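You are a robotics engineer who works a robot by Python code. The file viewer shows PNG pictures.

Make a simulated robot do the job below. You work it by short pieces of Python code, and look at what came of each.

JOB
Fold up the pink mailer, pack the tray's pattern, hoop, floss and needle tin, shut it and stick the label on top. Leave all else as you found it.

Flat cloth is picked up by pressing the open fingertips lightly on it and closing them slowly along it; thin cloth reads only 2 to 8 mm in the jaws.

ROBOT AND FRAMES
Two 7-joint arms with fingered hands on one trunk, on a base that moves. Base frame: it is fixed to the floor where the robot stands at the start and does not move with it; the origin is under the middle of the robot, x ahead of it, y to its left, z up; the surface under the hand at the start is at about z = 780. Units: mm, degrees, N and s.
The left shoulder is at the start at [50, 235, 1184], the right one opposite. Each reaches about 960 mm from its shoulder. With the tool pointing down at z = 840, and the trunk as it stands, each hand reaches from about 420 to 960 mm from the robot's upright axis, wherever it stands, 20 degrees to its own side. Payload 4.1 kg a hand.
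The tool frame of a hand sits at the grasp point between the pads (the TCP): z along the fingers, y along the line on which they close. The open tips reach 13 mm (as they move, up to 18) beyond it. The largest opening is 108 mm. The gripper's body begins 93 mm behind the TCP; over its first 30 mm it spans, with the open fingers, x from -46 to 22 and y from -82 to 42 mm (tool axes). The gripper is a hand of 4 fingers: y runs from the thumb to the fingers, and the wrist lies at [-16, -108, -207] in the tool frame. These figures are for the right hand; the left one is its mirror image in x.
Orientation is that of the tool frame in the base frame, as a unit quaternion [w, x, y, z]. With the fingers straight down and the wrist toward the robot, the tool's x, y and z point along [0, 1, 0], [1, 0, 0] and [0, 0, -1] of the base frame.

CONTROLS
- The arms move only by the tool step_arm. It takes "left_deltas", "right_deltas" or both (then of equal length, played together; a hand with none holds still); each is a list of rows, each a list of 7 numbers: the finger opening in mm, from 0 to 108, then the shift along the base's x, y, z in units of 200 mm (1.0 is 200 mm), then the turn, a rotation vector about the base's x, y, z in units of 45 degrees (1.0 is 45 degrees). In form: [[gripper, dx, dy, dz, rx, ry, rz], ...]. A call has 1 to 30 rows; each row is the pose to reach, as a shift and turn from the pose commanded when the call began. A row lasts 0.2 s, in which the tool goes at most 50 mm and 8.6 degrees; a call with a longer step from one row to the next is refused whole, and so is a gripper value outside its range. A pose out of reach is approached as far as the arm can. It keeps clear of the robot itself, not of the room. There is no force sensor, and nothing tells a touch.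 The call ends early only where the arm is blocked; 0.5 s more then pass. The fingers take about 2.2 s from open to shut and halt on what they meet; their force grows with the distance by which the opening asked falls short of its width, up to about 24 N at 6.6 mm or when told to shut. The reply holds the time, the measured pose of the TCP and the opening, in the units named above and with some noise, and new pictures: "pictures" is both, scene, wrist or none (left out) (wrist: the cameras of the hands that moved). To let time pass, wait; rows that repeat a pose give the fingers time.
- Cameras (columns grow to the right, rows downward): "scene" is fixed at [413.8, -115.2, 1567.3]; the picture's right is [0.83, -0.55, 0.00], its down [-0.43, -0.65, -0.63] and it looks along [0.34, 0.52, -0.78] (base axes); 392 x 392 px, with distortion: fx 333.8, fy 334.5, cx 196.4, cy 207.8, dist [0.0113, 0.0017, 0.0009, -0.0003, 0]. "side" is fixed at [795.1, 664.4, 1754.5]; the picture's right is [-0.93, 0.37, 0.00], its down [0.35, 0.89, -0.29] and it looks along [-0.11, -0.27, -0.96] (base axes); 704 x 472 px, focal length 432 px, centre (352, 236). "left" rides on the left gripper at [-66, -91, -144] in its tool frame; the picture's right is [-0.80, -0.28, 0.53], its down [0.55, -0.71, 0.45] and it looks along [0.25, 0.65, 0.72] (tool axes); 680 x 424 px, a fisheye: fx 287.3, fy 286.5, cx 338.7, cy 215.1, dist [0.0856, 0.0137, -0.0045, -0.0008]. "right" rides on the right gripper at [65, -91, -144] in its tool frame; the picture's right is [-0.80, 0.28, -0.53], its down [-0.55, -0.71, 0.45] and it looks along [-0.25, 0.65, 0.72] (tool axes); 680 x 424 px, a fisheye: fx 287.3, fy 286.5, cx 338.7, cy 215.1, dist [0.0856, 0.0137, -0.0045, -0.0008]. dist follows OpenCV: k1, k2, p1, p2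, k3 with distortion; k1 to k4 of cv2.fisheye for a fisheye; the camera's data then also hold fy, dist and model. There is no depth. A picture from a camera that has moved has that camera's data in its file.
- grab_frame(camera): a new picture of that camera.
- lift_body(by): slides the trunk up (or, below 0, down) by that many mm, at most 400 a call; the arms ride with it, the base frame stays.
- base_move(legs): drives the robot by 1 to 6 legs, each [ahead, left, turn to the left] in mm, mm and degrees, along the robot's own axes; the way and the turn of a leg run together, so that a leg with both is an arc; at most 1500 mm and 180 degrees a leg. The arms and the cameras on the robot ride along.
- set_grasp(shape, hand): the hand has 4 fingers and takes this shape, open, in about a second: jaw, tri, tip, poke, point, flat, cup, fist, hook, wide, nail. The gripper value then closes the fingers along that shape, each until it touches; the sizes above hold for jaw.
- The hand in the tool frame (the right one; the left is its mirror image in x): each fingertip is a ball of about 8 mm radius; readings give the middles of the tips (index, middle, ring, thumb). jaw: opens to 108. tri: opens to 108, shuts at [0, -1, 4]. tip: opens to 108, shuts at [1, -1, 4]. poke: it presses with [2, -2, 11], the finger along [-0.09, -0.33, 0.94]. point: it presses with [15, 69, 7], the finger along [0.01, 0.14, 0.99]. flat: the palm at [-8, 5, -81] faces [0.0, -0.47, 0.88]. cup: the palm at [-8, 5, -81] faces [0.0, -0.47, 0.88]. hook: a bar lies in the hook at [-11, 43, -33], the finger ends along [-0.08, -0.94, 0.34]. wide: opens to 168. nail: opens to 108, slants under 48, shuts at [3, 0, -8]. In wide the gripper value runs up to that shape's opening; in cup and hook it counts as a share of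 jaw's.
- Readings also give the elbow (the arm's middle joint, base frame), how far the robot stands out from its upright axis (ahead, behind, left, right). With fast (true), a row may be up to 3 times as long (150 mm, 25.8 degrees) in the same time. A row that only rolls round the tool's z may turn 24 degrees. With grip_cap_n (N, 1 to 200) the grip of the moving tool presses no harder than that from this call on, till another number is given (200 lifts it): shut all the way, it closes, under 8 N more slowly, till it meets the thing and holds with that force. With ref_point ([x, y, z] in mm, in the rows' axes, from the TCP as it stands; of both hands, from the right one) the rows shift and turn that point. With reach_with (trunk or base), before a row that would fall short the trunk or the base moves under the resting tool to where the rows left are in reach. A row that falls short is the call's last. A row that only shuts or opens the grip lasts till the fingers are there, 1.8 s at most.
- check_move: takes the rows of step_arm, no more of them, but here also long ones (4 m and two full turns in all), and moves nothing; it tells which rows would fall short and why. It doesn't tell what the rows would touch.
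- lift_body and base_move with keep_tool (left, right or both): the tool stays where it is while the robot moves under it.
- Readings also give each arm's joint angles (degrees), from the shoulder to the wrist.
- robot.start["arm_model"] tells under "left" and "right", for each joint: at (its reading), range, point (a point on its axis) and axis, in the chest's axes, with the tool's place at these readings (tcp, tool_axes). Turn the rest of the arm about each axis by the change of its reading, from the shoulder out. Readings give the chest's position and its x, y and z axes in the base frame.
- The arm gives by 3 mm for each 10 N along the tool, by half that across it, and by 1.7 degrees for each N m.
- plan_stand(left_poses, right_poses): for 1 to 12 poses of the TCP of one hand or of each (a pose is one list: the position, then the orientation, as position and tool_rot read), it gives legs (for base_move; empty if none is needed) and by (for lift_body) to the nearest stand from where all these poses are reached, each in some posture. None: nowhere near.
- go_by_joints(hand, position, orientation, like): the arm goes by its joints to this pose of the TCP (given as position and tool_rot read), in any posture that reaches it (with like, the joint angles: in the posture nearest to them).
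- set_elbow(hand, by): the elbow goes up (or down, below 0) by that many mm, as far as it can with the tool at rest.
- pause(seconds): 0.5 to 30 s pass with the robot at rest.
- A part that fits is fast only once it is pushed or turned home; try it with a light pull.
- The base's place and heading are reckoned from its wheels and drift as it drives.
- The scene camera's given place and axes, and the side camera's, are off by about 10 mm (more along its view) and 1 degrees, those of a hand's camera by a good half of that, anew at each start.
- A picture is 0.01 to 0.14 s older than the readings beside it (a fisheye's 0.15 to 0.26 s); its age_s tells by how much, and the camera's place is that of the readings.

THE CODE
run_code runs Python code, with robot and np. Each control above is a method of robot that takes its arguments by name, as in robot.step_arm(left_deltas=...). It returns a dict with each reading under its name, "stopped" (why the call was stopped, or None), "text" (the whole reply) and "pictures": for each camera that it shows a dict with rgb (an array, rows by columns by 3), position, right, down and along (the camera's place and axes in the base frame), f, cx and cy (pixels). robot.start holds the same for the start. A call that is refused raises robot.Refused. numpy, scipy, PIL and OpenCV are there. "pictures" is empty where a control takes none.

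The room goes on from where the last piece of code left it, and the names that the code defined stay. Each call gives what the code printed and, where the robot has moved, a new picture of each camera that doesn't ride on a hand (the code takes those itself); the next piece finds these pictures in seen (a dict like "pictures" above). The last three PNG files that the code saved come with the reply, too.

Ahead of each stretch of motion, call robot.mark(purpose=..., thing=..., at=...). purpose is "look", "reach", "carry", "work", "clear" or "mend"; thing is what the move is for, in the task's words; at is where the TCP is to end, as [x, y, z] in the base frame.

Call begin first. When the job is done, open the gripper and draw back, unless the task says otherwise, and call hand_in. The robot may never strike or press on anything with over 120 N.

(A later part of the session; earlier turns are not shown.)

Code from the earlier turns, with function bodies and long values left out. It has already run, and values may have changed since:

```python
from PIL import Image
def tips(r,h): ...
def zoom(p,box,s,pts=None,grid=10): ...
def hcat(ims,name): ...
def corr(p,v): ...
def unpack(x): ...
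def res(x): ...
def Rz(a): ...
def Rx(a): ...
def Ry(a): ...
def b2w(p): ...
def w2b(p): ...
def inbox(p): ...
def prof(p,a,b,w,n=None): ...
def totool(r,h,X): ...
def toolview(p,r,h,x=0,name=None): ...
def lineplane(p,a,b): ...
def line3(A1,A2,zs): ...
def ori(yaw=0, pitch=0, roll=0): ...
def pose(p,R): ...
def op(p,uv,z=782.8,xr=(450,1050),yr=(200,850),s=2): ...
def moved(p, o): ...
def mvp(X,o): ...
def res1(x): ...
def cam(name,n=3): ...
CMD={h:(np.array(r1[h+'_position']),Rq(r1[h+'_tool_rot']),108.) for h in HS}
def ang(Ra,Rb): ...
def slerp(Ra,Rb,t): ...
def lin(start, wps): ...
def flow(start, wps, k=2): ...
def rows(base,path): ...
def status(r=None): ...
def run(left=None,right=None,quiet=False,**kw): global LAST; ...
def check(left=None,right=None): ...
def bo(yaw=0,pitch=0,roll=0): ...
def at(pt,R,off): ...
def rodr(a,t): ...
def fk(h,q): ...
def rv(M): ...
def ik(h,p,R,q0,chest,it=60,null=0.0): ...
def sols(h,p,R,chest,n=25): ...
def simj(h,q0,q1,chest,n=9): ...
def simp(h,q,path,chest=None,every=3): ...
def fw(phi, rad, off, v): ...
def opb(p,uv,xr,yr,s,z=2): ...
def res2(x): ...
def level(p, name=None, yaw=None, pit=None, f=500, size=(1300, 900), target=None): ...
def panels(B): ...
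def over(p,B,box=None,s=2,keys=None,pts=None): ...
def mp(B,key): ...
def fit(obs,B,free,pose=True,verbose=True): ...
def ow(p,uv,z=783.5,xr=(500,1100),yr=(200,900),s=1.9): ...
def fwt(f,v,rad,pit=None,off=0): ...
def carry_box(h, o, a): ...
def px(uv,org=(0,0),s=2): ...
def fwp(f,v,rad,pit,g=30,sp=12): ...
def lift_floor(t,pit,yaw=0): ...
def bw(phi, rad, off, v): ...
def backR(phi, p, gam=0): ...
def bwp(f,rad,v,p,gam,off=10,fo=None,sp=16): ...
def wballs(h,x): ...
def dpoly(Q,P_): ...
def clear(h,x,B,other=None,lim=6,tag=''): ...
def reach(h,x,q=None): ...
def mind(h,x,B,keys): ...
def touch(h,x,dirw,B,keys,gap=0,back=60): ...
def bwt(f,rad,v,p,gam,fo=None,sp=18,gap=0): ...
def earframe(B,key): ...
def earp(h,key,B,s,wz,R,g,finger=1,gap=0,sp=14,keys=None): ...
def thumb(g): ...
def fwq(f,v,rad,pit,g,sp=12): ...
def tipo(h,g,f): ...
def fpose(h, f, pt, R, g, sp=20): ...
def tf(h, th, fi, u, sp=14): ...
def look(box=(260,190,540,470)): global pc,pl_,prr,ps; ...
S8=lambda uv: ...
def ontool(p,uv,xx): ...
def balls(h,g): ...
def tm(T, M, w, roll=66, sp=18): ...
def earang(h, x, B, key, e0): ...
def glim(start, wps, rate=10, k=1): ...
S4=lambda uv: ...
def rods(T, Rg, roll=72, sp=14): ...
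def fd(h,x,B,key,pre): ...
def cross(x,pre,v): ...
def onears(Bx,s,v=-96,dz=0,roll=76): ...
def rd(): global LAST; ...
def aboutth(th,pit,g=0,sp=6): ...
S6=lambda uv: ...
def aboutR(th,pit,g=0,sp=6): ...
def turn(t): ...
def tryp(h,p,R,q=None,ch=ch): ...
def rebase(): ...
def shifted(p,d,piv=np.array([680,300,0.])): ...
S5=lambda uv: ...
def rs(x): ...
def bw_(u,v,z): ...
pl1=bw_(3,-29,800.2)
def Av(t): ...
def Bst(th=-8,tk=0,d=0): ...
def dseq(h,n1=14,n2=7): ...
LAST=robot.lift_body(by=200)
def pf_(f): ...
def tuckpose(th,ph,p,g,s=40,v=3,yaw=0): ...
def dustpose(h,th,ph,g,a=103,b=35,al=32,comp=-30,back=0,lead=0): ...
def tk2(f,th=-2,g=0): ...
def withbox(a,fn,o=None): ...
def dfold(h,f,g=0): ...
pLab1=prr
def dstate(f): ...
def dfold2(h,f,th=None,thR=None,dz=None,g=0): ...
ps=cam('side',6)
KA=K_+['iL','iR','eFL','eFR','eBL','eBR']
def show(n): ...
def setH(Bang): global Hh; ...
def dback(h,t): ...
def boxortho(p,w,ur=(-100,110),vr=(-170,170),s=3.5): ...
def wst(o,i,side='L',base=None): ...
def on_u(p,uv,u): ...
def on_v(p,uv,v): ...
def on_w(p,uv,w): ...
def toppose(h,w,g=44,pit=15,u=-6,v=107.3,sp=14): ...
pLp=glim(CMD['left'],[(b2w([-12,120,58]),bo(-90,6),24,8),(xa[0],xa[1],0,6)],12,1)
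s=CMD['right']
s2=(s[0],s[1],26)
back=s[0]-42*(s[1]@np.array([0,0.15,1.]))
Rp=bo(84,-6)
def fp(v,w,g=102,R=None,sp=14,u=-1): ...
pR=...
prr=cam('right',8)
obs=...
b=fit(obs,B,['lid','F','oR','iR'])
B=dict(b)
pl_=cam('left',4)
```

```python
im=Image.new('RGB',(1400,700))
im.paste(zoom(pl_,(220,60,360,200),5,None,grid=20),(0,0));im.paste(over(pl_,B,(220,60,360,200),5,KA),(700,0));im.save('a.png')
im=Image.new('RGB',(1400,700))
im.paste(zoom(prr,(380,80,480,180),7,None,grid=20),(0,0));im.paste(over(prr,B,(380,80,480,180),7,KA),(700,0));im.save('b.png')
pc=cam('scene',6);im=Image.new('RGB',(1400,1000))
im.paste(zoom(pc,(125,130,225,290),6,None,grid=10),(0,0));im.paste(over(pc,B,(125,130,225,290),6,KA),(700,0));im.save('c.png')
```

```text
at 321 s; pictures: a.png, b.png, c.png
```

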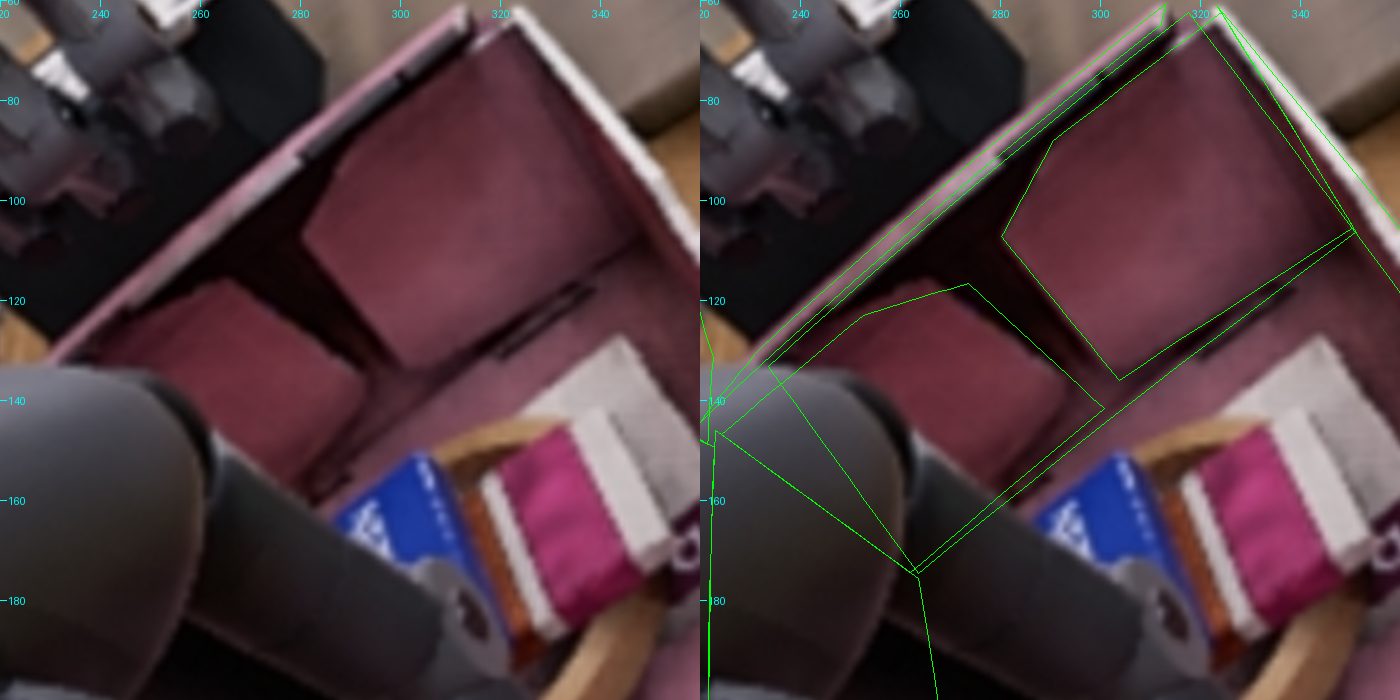

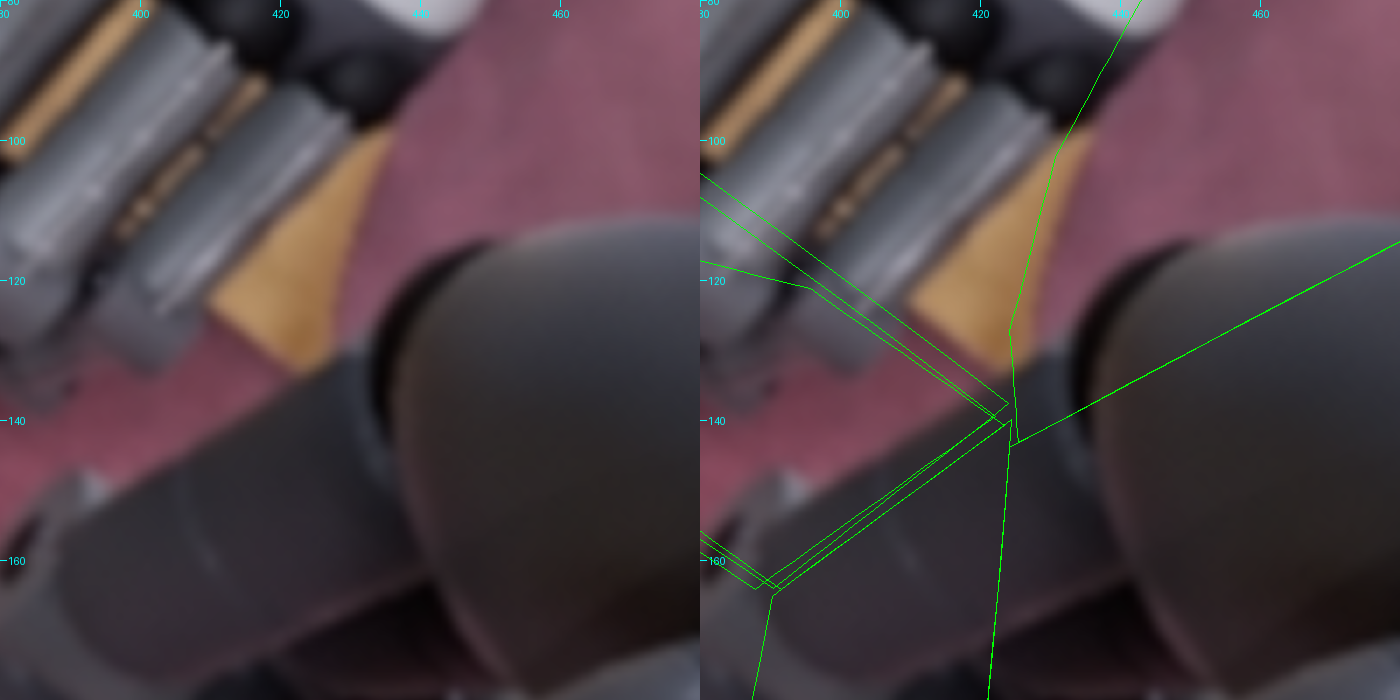

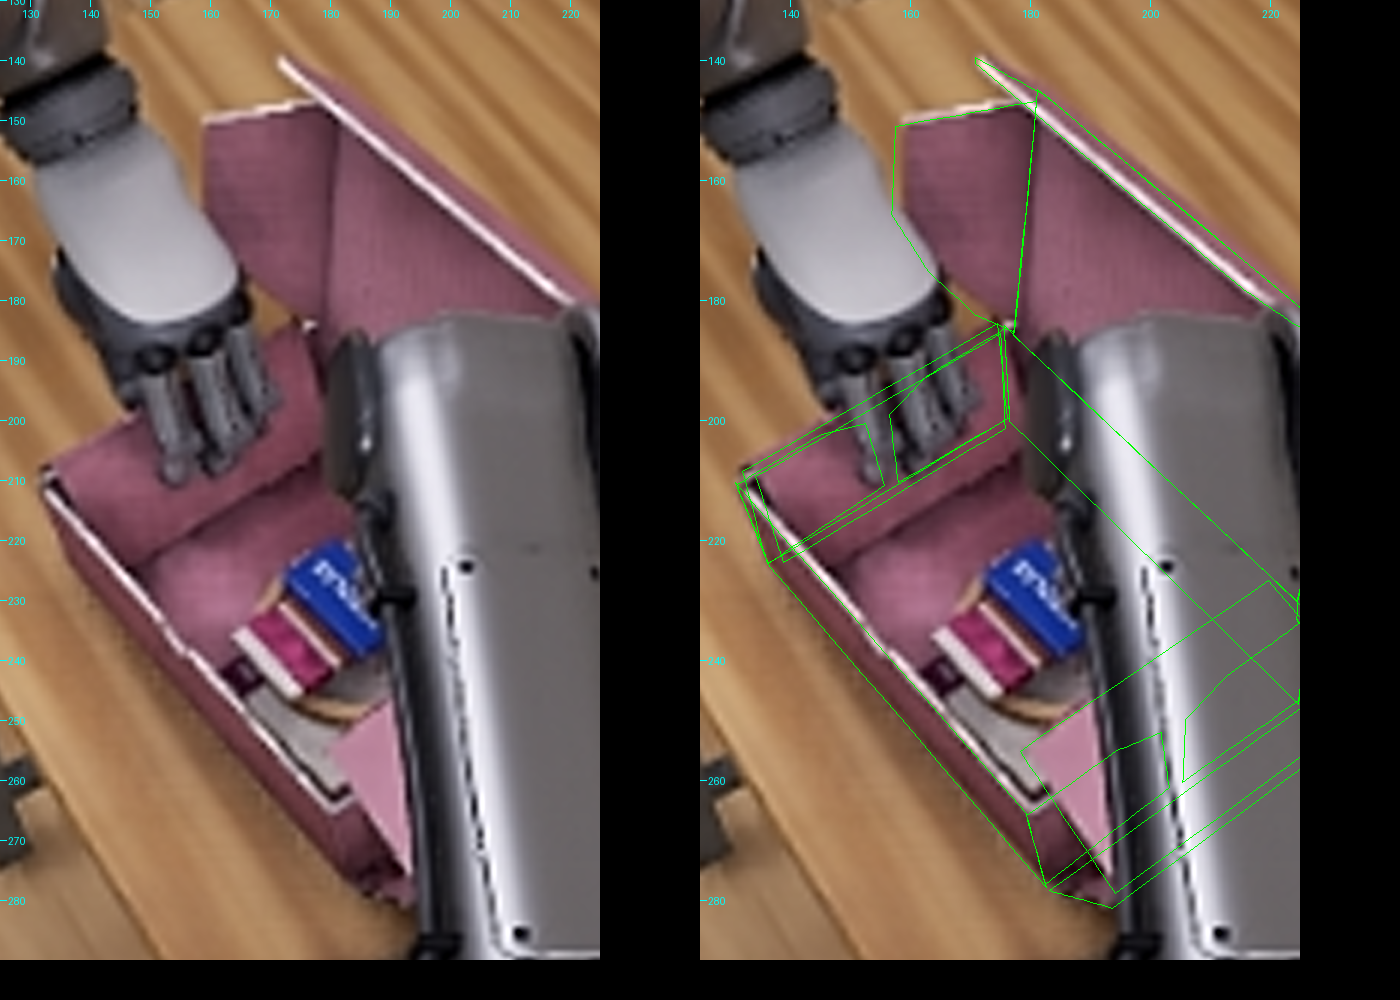

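```python
im1=withbox(-11.9,lambda:boxortho(pLab1,3,(-90,90),(60,140),6),o=[701.8,378.7,781.6])
im2=withbox(-11.9,lambda:boxortho(pLab1,74.4,(-90,90),(60,140),6),o=[701.8,378.7,781.6])
im=Image.new('RGB',(980,1080));im.paste(im1,(0,0));im.paste(im2,(500,0));im.save('a.png')
print(withbox(-11.9,lambda:w2b(pLab1['position']),o=[701.8,378.7,781.6]))
print(globals().get('pl1',None) is not None and type(pl1))
obs=[(pl_,k,px(uv,(220,60),5)) for k,uv in ((('eBR',1),(368,385)),(('eBR',2),(225,278)),(('eFR',1),(405,370)),(('eFR',2),(302,236)))]
b=fit(obs,B,['B','F','eBR','eFR'],pose=False)
```

```text
[  11.2 -141.5  333.4]
<class 'numpy.ndarray'>
{'o': array([681.9, 368.5, 781.6]), 'a': np.float64(4.745361550637277)} {'F': 85.5, 'B': 81.3, 'eFL': 90.0, 'eFR': 86.4, 'eBL': 90.0, 'lid': -8.1, 'oL': 90.0, 'iL': 180.0, 'eBR': 87.5, 'oR': 49.5, 'iR': 112.5, 'tuck': 51.0, 'dL': 48.0, 'dR': 48.0} 
res [ 2.6  0.  -1.1 -0.5  3.2  0.7 -0.6 -1.4]
at 321 s; pictures: a.png
```

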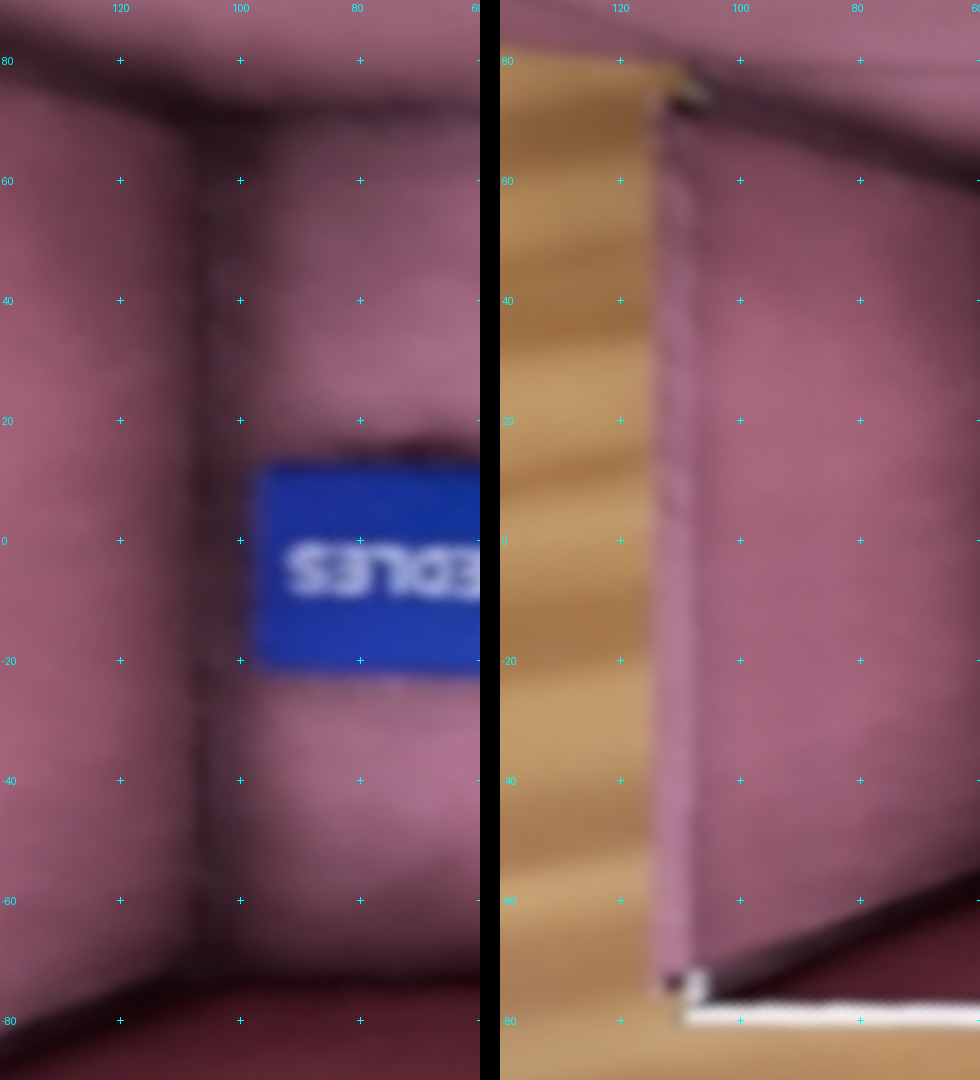

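```python
B=dict(b);B['lid']=-1;B['iL']=158
def rp(w,v,sp=12): return toppose('right',w,g=62,pit=5,u=-8,v=v,sp=sp)
pR=glim(CMD['right'],[rp(100,108,16),rp(86,115,8),rp(79,118,4),rp(75,121,3)],12,1)
for x in pR: clear('right',x,B,CMD['left'],5,str(np.round(w2b(x[0]))))
robot.mark(purpose='mend',thing='back wall of the mailer',at=pR[-1][0].round().tolist())
run(right=pR)
look();print(w2b(tips(LAST,'right')))
im=Image.new('RGB',(1400,700))
im.paste(zoom(pl_,(220,60,360,200),5,None,grid=20),(0,0));im.paste(over(pl_,B,(220,60,360,200),5,KA),(700,0));im.save('a.png')
over(prr,B,None,2,KA).save('b.png')
```

```text
[ -15. -131.  117.] 
[ -13. -136.  111.] 
[ -11. -141.  106.] 
[  -9. -146.  100.] 
[  -9. -150.   94.] 
[  -8. -153.   88.] iR:mtip 0
[  -9. -155.   83.] iR:mtip -3
[  -9. -156.   80.] eFR:itip 5; iR:mtip -6
[  -8. -158.   78.] eFR:itip 3; eBR:rtip 4; iR:mtip -8
[  -9. -159.   76.] eFR:itip 2; eBR:rtip 3; iR:mtip -9
left pos [660.4 484.  835.3] box [-11.9 116.9  53.7] err [-0.3 -0.1  0.7] rot [-0.2  0.1  0.3] gap 22.3 q [71, 54, -93, 98, 110, -32, -45]
right pos [688.1 209.4 865.4] box [  -7.  -159.1   83.8] err [1.5 0.3 8.1] rot [1.  0.3 0.2] gap 63.8 q [51, 44, -53, 88, 101, -64, -56]
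[[ -15.5 -117.6   84.2]
 [   2.6 -120.2   83.4]
 [  19.4 -120.    87.6]
 [  -2.9 -198.    76.5]]
at 324 s; pictures: scene, side, a.png, b.png
```

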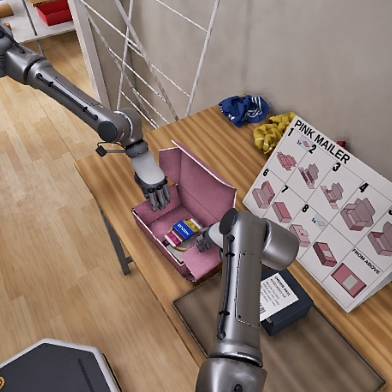

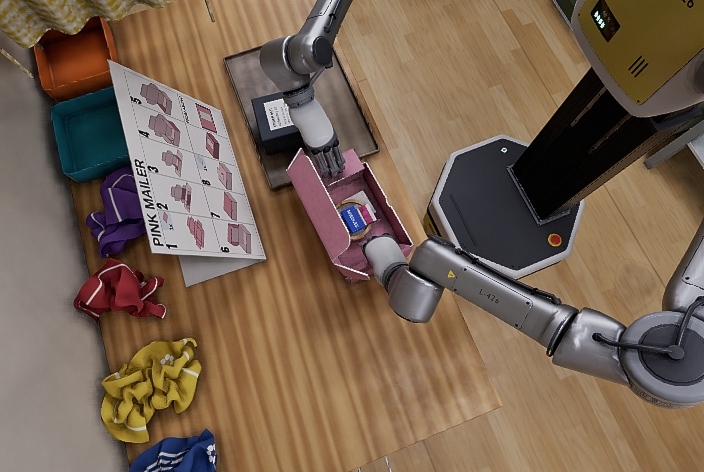

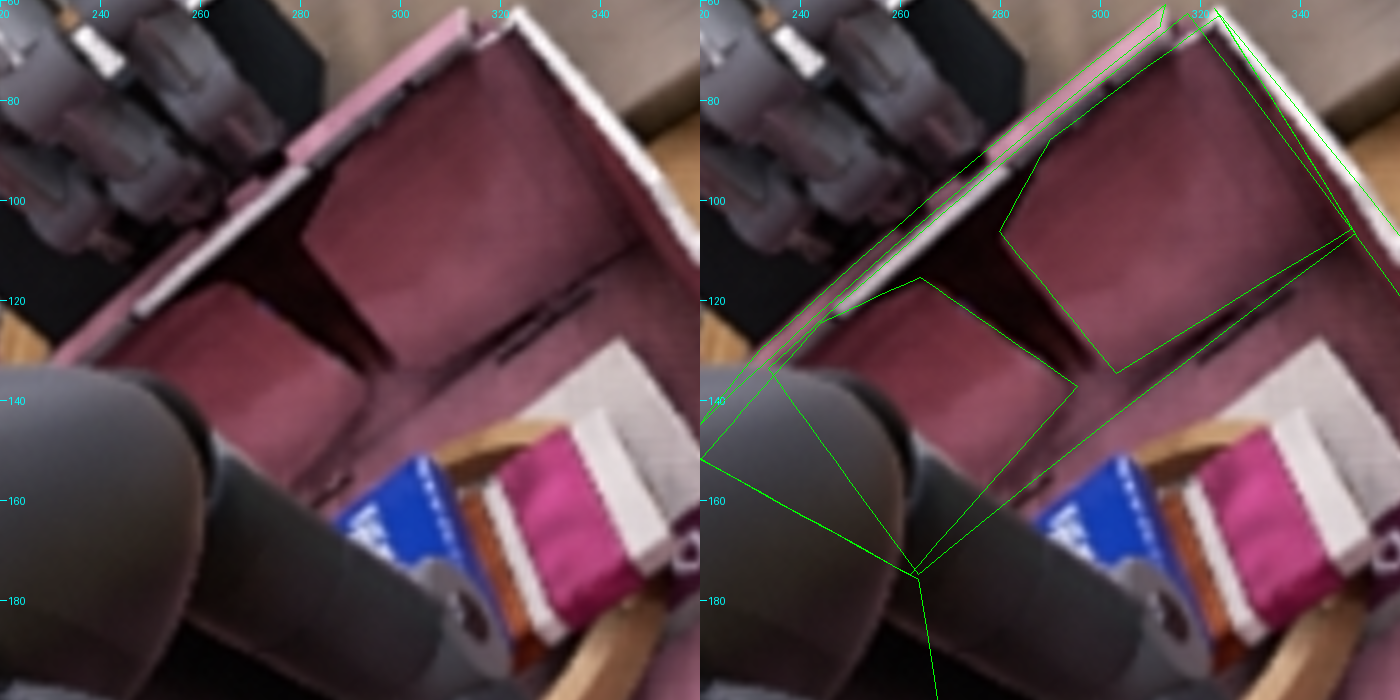

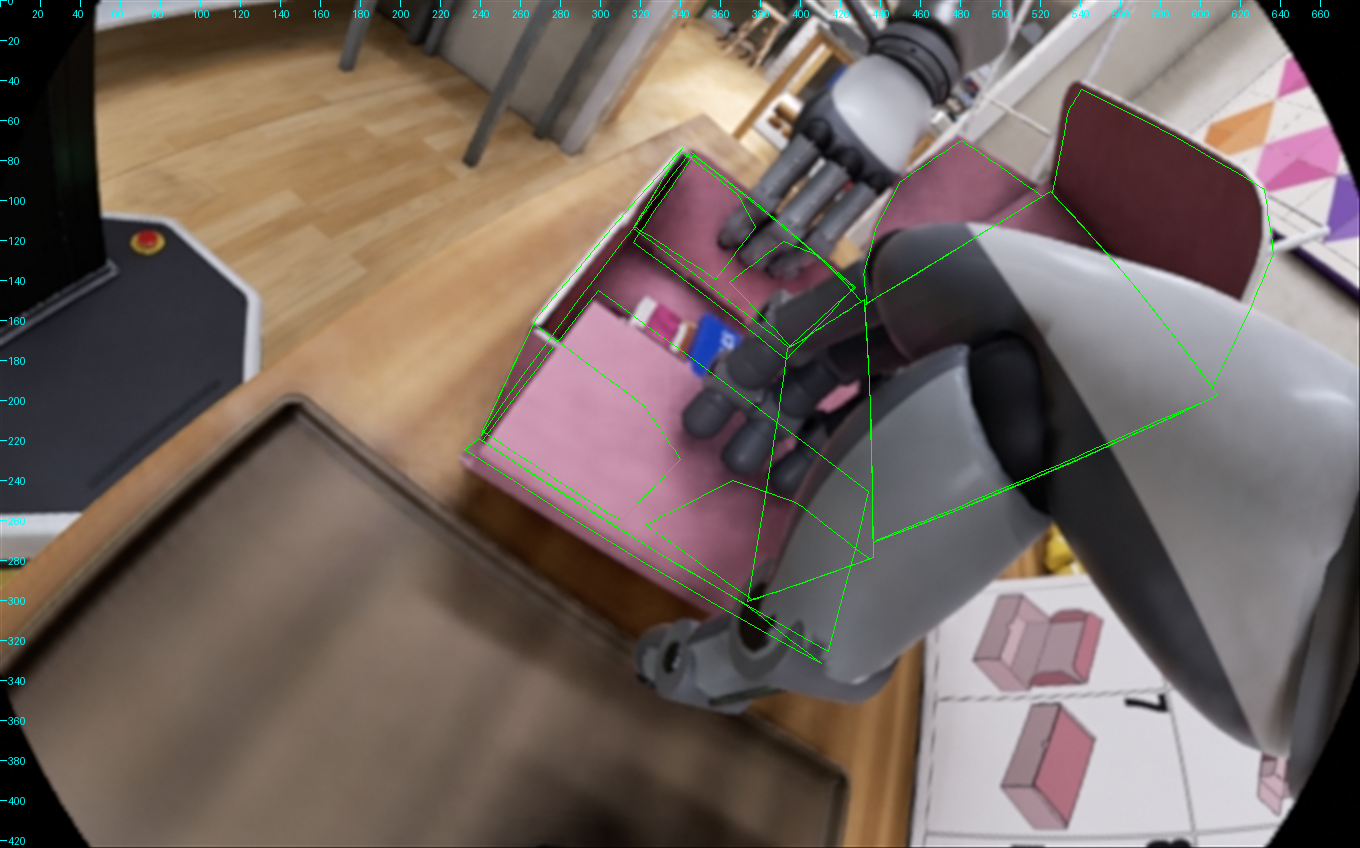

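```python
U0=-13
x1=tf('left',(126,44),(82,40),U0,8)
pL=[(CMD['left'][0],CMD['left'][1],24)]
pL+=lin(pL[0],[x1[:3]+(6,)])
for x in pL: clear('left',x,B,CMD['right'],3,str(np.round(w2b(x[0]))))
run(left=pL)
look();print(w2b(tips(LAST,'left')),w2b(tips(LAST,'right')))
im=Image.new('RGB',(1400,700))
im.paste(zoom(pl_,(220,40,360,180),5,None,grid=20),(0,0));im.paste(over(pl_,B,(220,40,360,180),5,KA),(700,0));im.save('a.png')
level(prr,'b.png',f=1500,size=(1000,700),target=b2w([0,100,40]))
over(ps,B,(260,125,430,315),5,KA).save('c.png')
```

```text
[-12. 117.  53.] iL:itip -8
[-12. 112.  50.] iL:itip -5
[-13. 108.  48.] iL:itip -1
[-13. 103.  45.] oL:ttip 2; iL:itip 2
left pos [659.7 472.5 828. ] box [-13.5 105.5  46.4] err [-0.7  2.2  1.5] rot [-0.   0.1  0.1] gap 29.6 q [75, 50, -99, 99, 102, -31, -34]
right pos [686.8 208.4 863.1] box [  -8.3 -160.    81.5] err [ 0.2 -0.7  5.8] rot [0.8 0.4 0.2] gap 60.8 q [51, 44, -53, 88, 100, -64, -56]
[[-22.7  79.8  40.5]
 [ -5.   79.1  40.3]
 [ 13.8  83.3  45.3]
 [-13.9 122.   45.6]] [[ -16.1 -123.9   81.7]
 [   2.4 -121.9   81.8]
 [  18.  -120.9   85.2]
 [  -4.2 -198.9   74.3]]
at 326 s; pictures: scene, side, a.png, b.png, c.png
```

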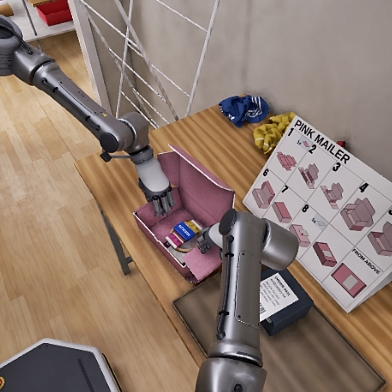

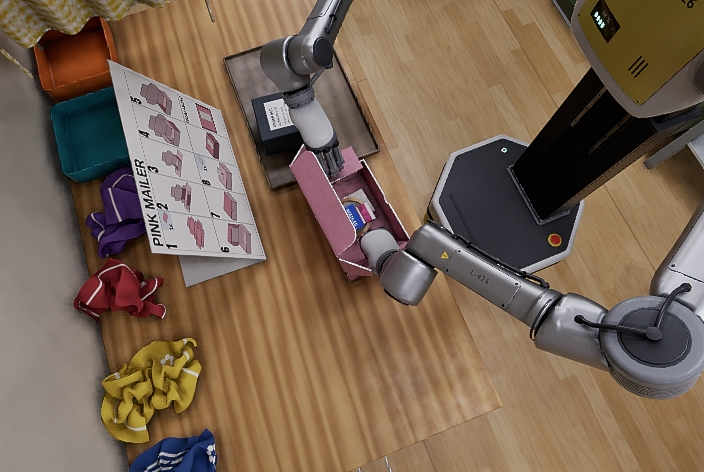

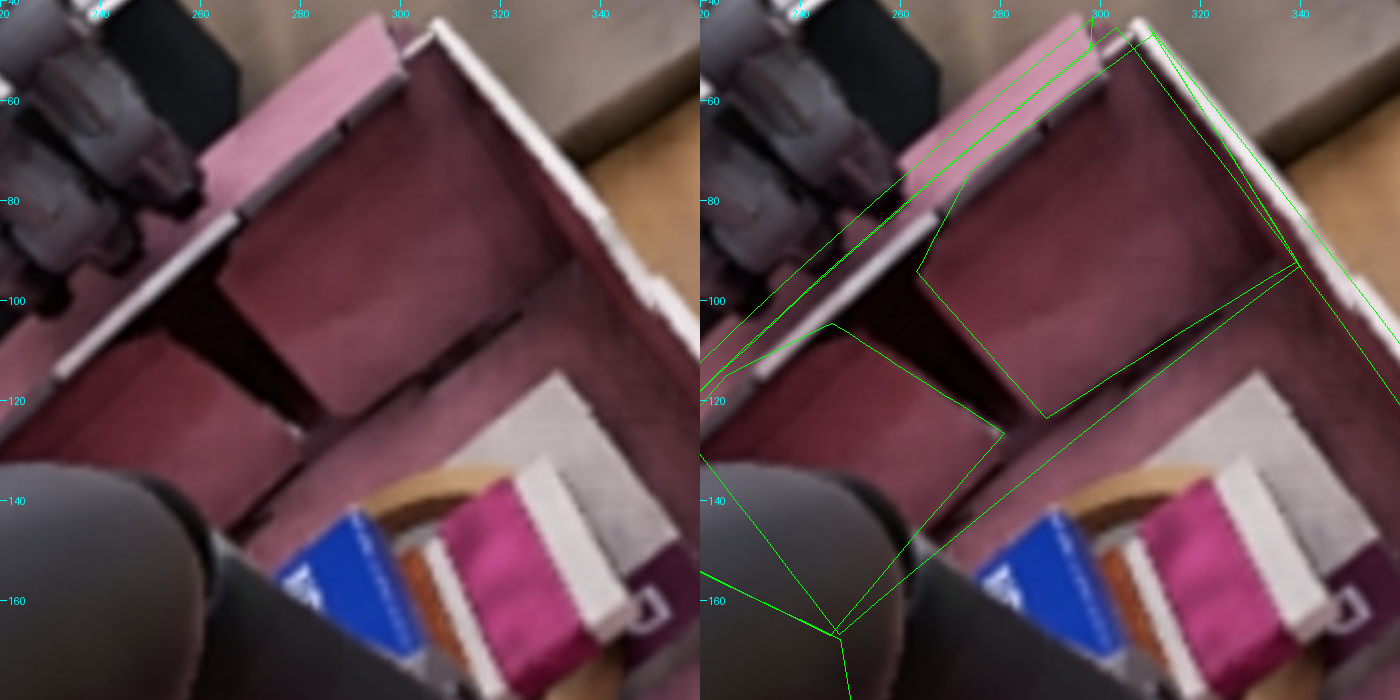

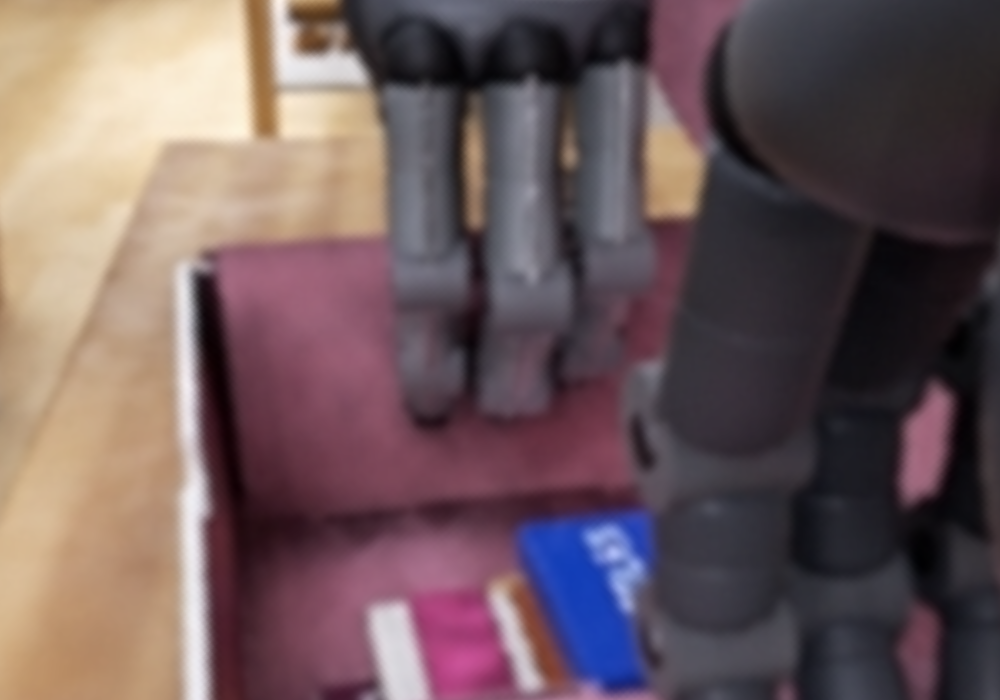

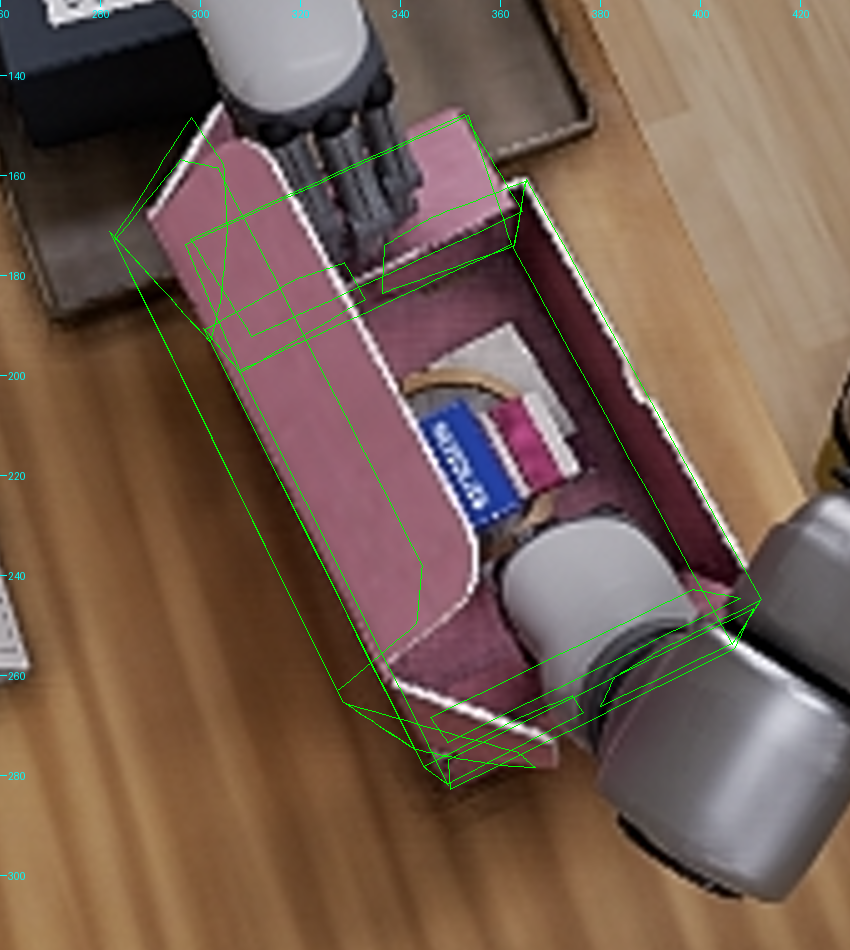

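```python
obs=[(pl_,k,px(uv,(220,40),5)) for k,uv in ((('eBR',1),(302,435)),(('eBR',2),(165,330)),(('eFR',1),(332,416)),(('eFR',2),(217,277)),(('F',1),(438,22)))]
obs+=[(ps,k,px(uv,(260,125),5)) for k,uv in ((('F',1),(524,181)),(('lid',2),(388,675)),(('lid',1),(148,214)),(('iR',0),(460,110)),(('iR',1),(516,205)))]
b=fit(obs,B,['B','F','eBR','eFR','lid','oR','iR'])
P_=panels(b)
for k in('iR','eBR','eFR'): print(k,np.round(P_[k],1).tolist())
over(prr,b,None,2,KA).save('b.png')
```

```text
{'o': array([682.4, 367.9, 781.6]), 'a': np.float64(5.241562725059201)} {'F': 85.3, 'B': 86.1, 'eFL': 90.0, 'eFR': 85.8, 'eBL': 90.0, 'lid': -1.0, 'oL': 90.0, 'iL': 158.0, 'eBR': 84.2, 'oR': 47.5, 'iR': 112.5, 'tuck': 51.0, 'dL': 48.0, 'dR': 48.0} 
res [ 2.8  1.2 -1.6 -2.6  1.9  0.7 -1.4 -1.1  1.   1.5 -0.6 -1.4 -0.   1.3  0.1 -1.  -1.1  1.1  0.2 -0.1]
iR [[-71.0, -162.1, 60.6], [-68.0, -96.8, 84.4], [68.0, -96.8, 84.4], [71.0, -162.1, 60.6]]
eBR [[74.2, -112.7, 4.2], [4.4, -119.8, 8.9], [7.9, -119.8, 59.8], [31.5, -117.5, 70.2], [78.7, -112.7, 70.0]]
eFR [[-74.2, -112.7, 4.2], [-4.4, -117.8, 9.9], [-8.5, -117.8, 60.7], [-32.4, -116.1, 70.8], [-79.6, -112.7, 70.0]]
at 326 s; pictures: b.png
```

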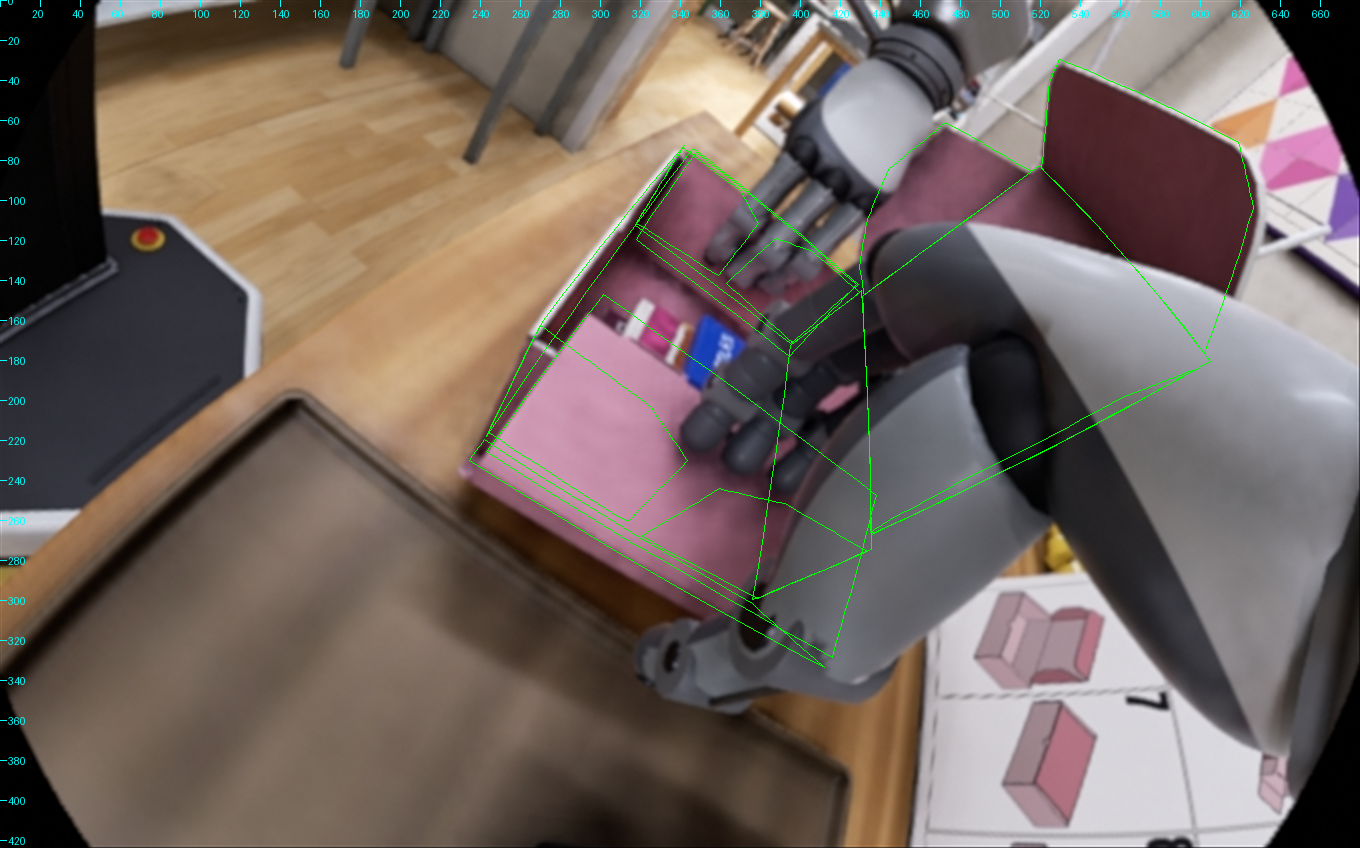

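```python
B=dict(b);B['oR']=45.5
x2=tf('left',(124.6,30),(77,25),U0,8);x3=tf('left',(124.2,27),(99,22),U0,4)
pL=lin(CMD['left'],[x2[:3]+(7,),(x3[0],x3[1],0,3.2)])
for x in pL: print(np.round(w2b(x[0]),1),round(x[2]),end=' ');clear('left',x,wst(90,170),CMD['right'],2,'')
robot.mark(purpose='mend',thing='left side wall of the mailer',at=pL[-1][0].round().tolist())
run(left=pL+[pL[-1]])
look();print(w2b(tips(LAST,'left')),LAST['left_fingertips'],w2b(tips(LAST,'right')))
prr=cam('right',8)
level(prr,'a.png',f=1500,size=(1000,700),target=b2w([0,100,40]))
zoom(pl_,(200,100,560,424),3,None,grid=20).save('b.png')
over(ps,wst(90,180),(260,125,430,315),5,KA).save('c.png')
```

```text
[-12.7 102.6  40.1] 29  oL:ttip 2
[-12.9 101.3  35.3] 31  oL:ttip 1
[-13.  100.   30.4] 32  dL:flange 2; oL:ttip 0
[-13.  102.6  29.7] 24  eFL:ttip 2; dL:flange 2; oL:ttip -1
[-13.  105.3  28.9] 16  eFL:ttip 0; dL:flange 2; oL:ttip -2; iL:itip -0
[-13.  107.9  28.1] 8  eFL:ttip -1; dL:flange 1; oL:ttip -3; iL:mtip -7
[-13.  110.5  27.3] 0  eFL:ttip -2; eBL:rtip 1; dL:flange 1; oL:ttip -4; iL:i2 -7
left pos [659.2 475.2 810.6] box [-13.3 108.9  29. ] err [-0.2 -1.6  1.7] rot [-0.4 -0.3  0. ] gap 16.6 q [78, 48, -104, 98, 95, -31, -26]
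right pos [688.  208.5 862.5] box [  -9.  -159.3   80.9] err [ 1.4 -0.6  5.2] rot [0.8 0.2 0.2] gap 62.4 q [51, 43, -53, 88, 100, -63, -56]
[[-21.8  92.3  21.9]
 [ -3.1  92.5  23.2]
 [ 14.1  92.   26.5]
 [-15.3 112.8  28.7]] [[-8.5, 17.7, 3.8], [10.2, 17.3, 2.7], [27.4, 17.1, -0.6], [-2.0, -3.7, 1.0]] [[ -17.8 -119.8   81. ]
 [  -0.1 -119.9   81.1]
 [  17.7 -120.4   84.7]
 [  -5.2 -198.3   73.7]]
at 329 s; pictures: scene, side, a.png, b.png, c.png
```

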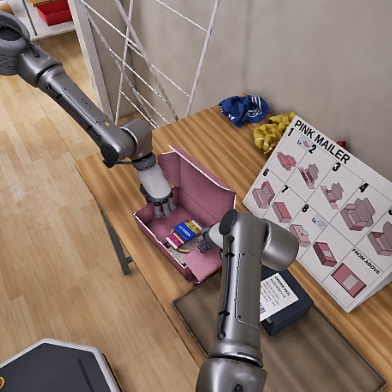

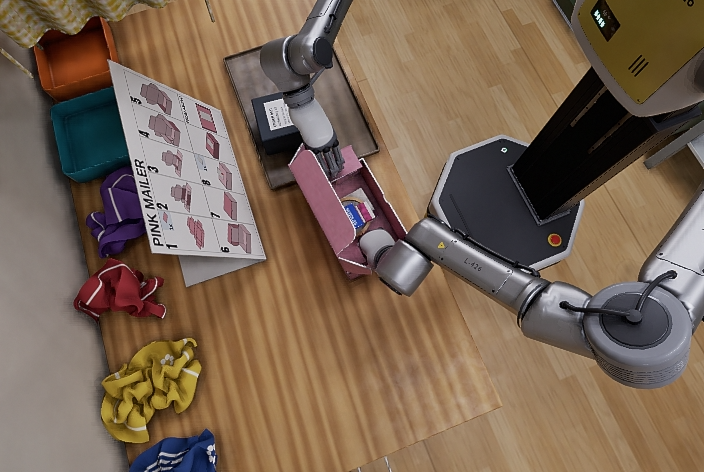

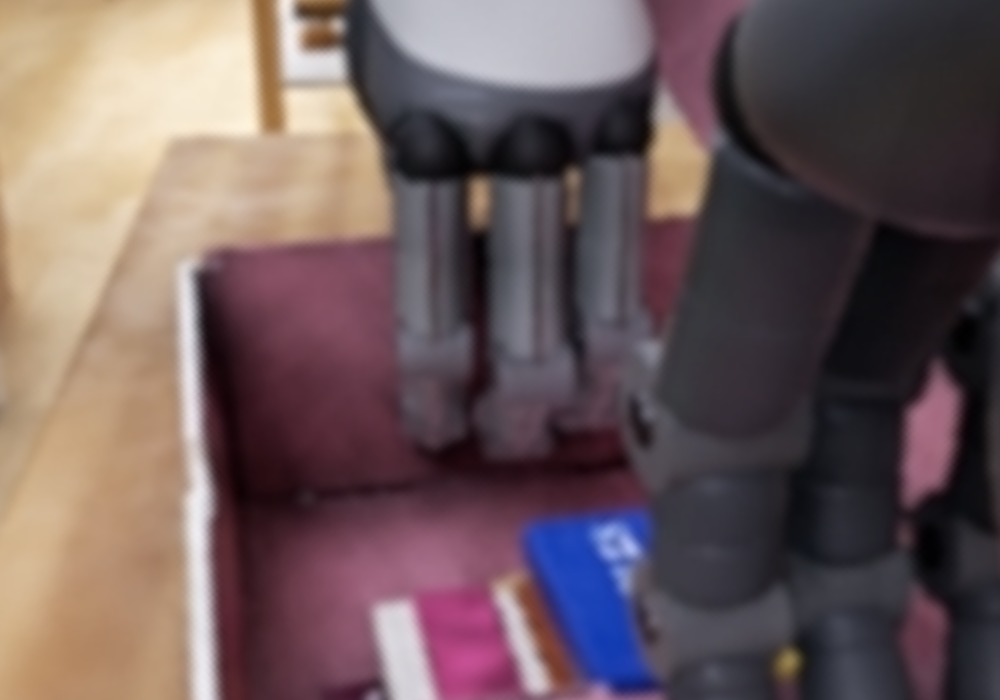

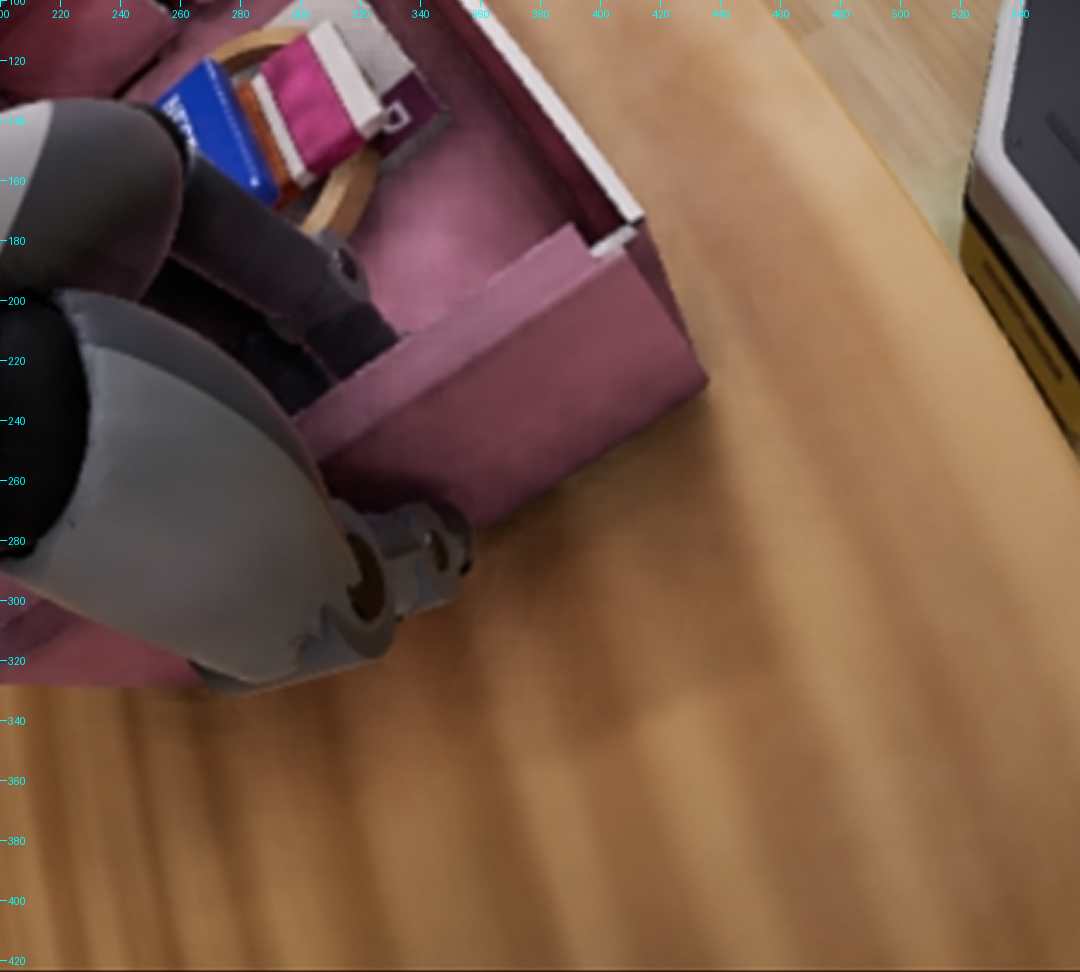

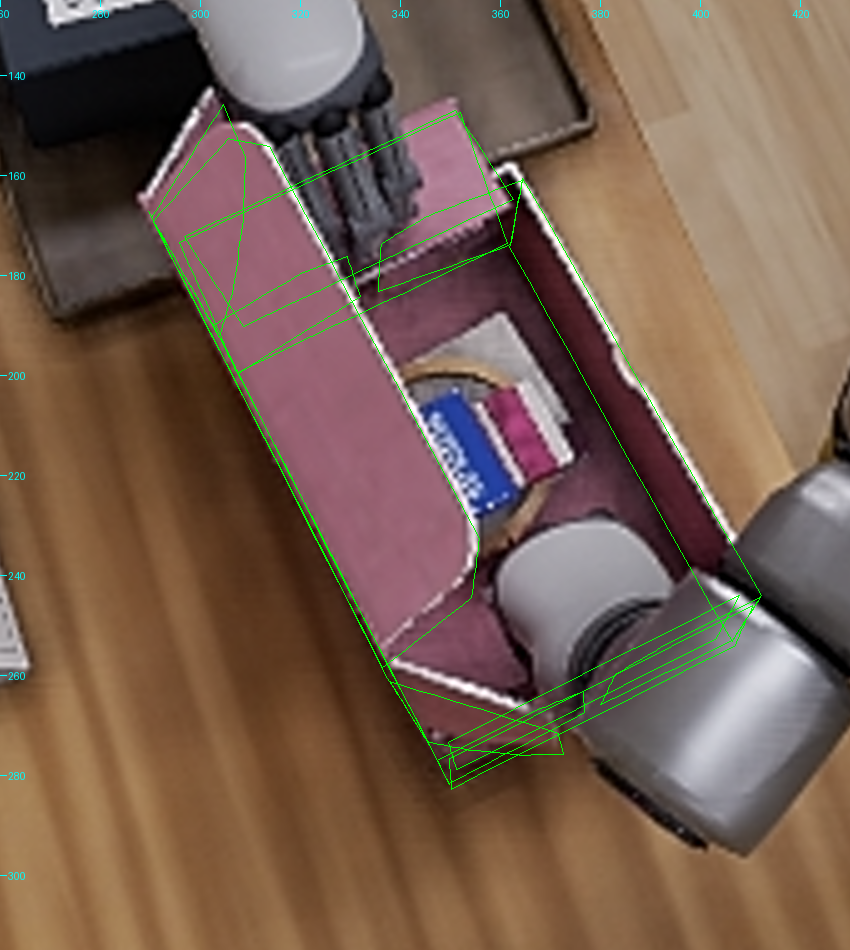

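```python
obs=[(ps,k,px(uv,(260,125),5)) for k,uv in ((('F',1),(514,166)),(('lid',2),(384,655)),(('lid',1),(140,202)),(('iR',0),(456,100)),(('iR',1),(512,204)))]
obs+=[(pl_,k,px(uv,(200,100),3)) for k,uv in ((('F',2),(640,218)),(('oL',1),(624,248)),(('oL',0),(709,381)))]
b=fit(obs,wst(90,180),['F','lid','oR','iR','oL'])
print(w2b(tips(LAST,'left')),w2b(prr['position']))
im=Image.new('RGB',(1300,1100));im.paste(boxortho(prr,2.3,(-85,70),(70,150),7),(0,0));im.paste(boxortho(prr,74.4,(-85,70),(70,150),7),(600,0));im.save('a.png')
over(prr,b,(300,60,440,200),7,KA).save('b.png')
print(on_w(pl_,px((572,224),(200,100),3),74.4),on_w(pl_,px((624,248),(200,100),3),74.4),w2b(pl_['position']))
```

```text
{'o': array([681.3, 359.5, 781.6]), 'a': np.float64(5.9022335809222)} {'F': 86.3, 'B': 86.1, 'eFL': 90.0, 'eFR': 85.8, 'eBL': 90.0, 'lid': -1.5, 'oL': 90.4, 'iL': 180.0, 'eBR': 84.2, 'oR': 50.9, 'iR': 115.8, 'tuck': 51.0, 'dL': 48.0, 'dR': 48.0} 
res [-0.7 -1.6  0.   1.5 -0.1 -1.9 -1.6  0.3  1.3 -0.2  0.7  1.1 -0.1  0.1  0.6  0.2]
[[-18.7 100.7  21.9]
 [  0.  100.7  23.2]
 [ 17.2 100.1  26.5]
 [-12.  121.1  28.7]] [ -71.6 -254.7  202.7]
[-69.8 106.7  74.4] [-74.2 115.2  74.4] [-73.5 176.  185.4]
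at 329 s; pictures: a.png, b.png
```

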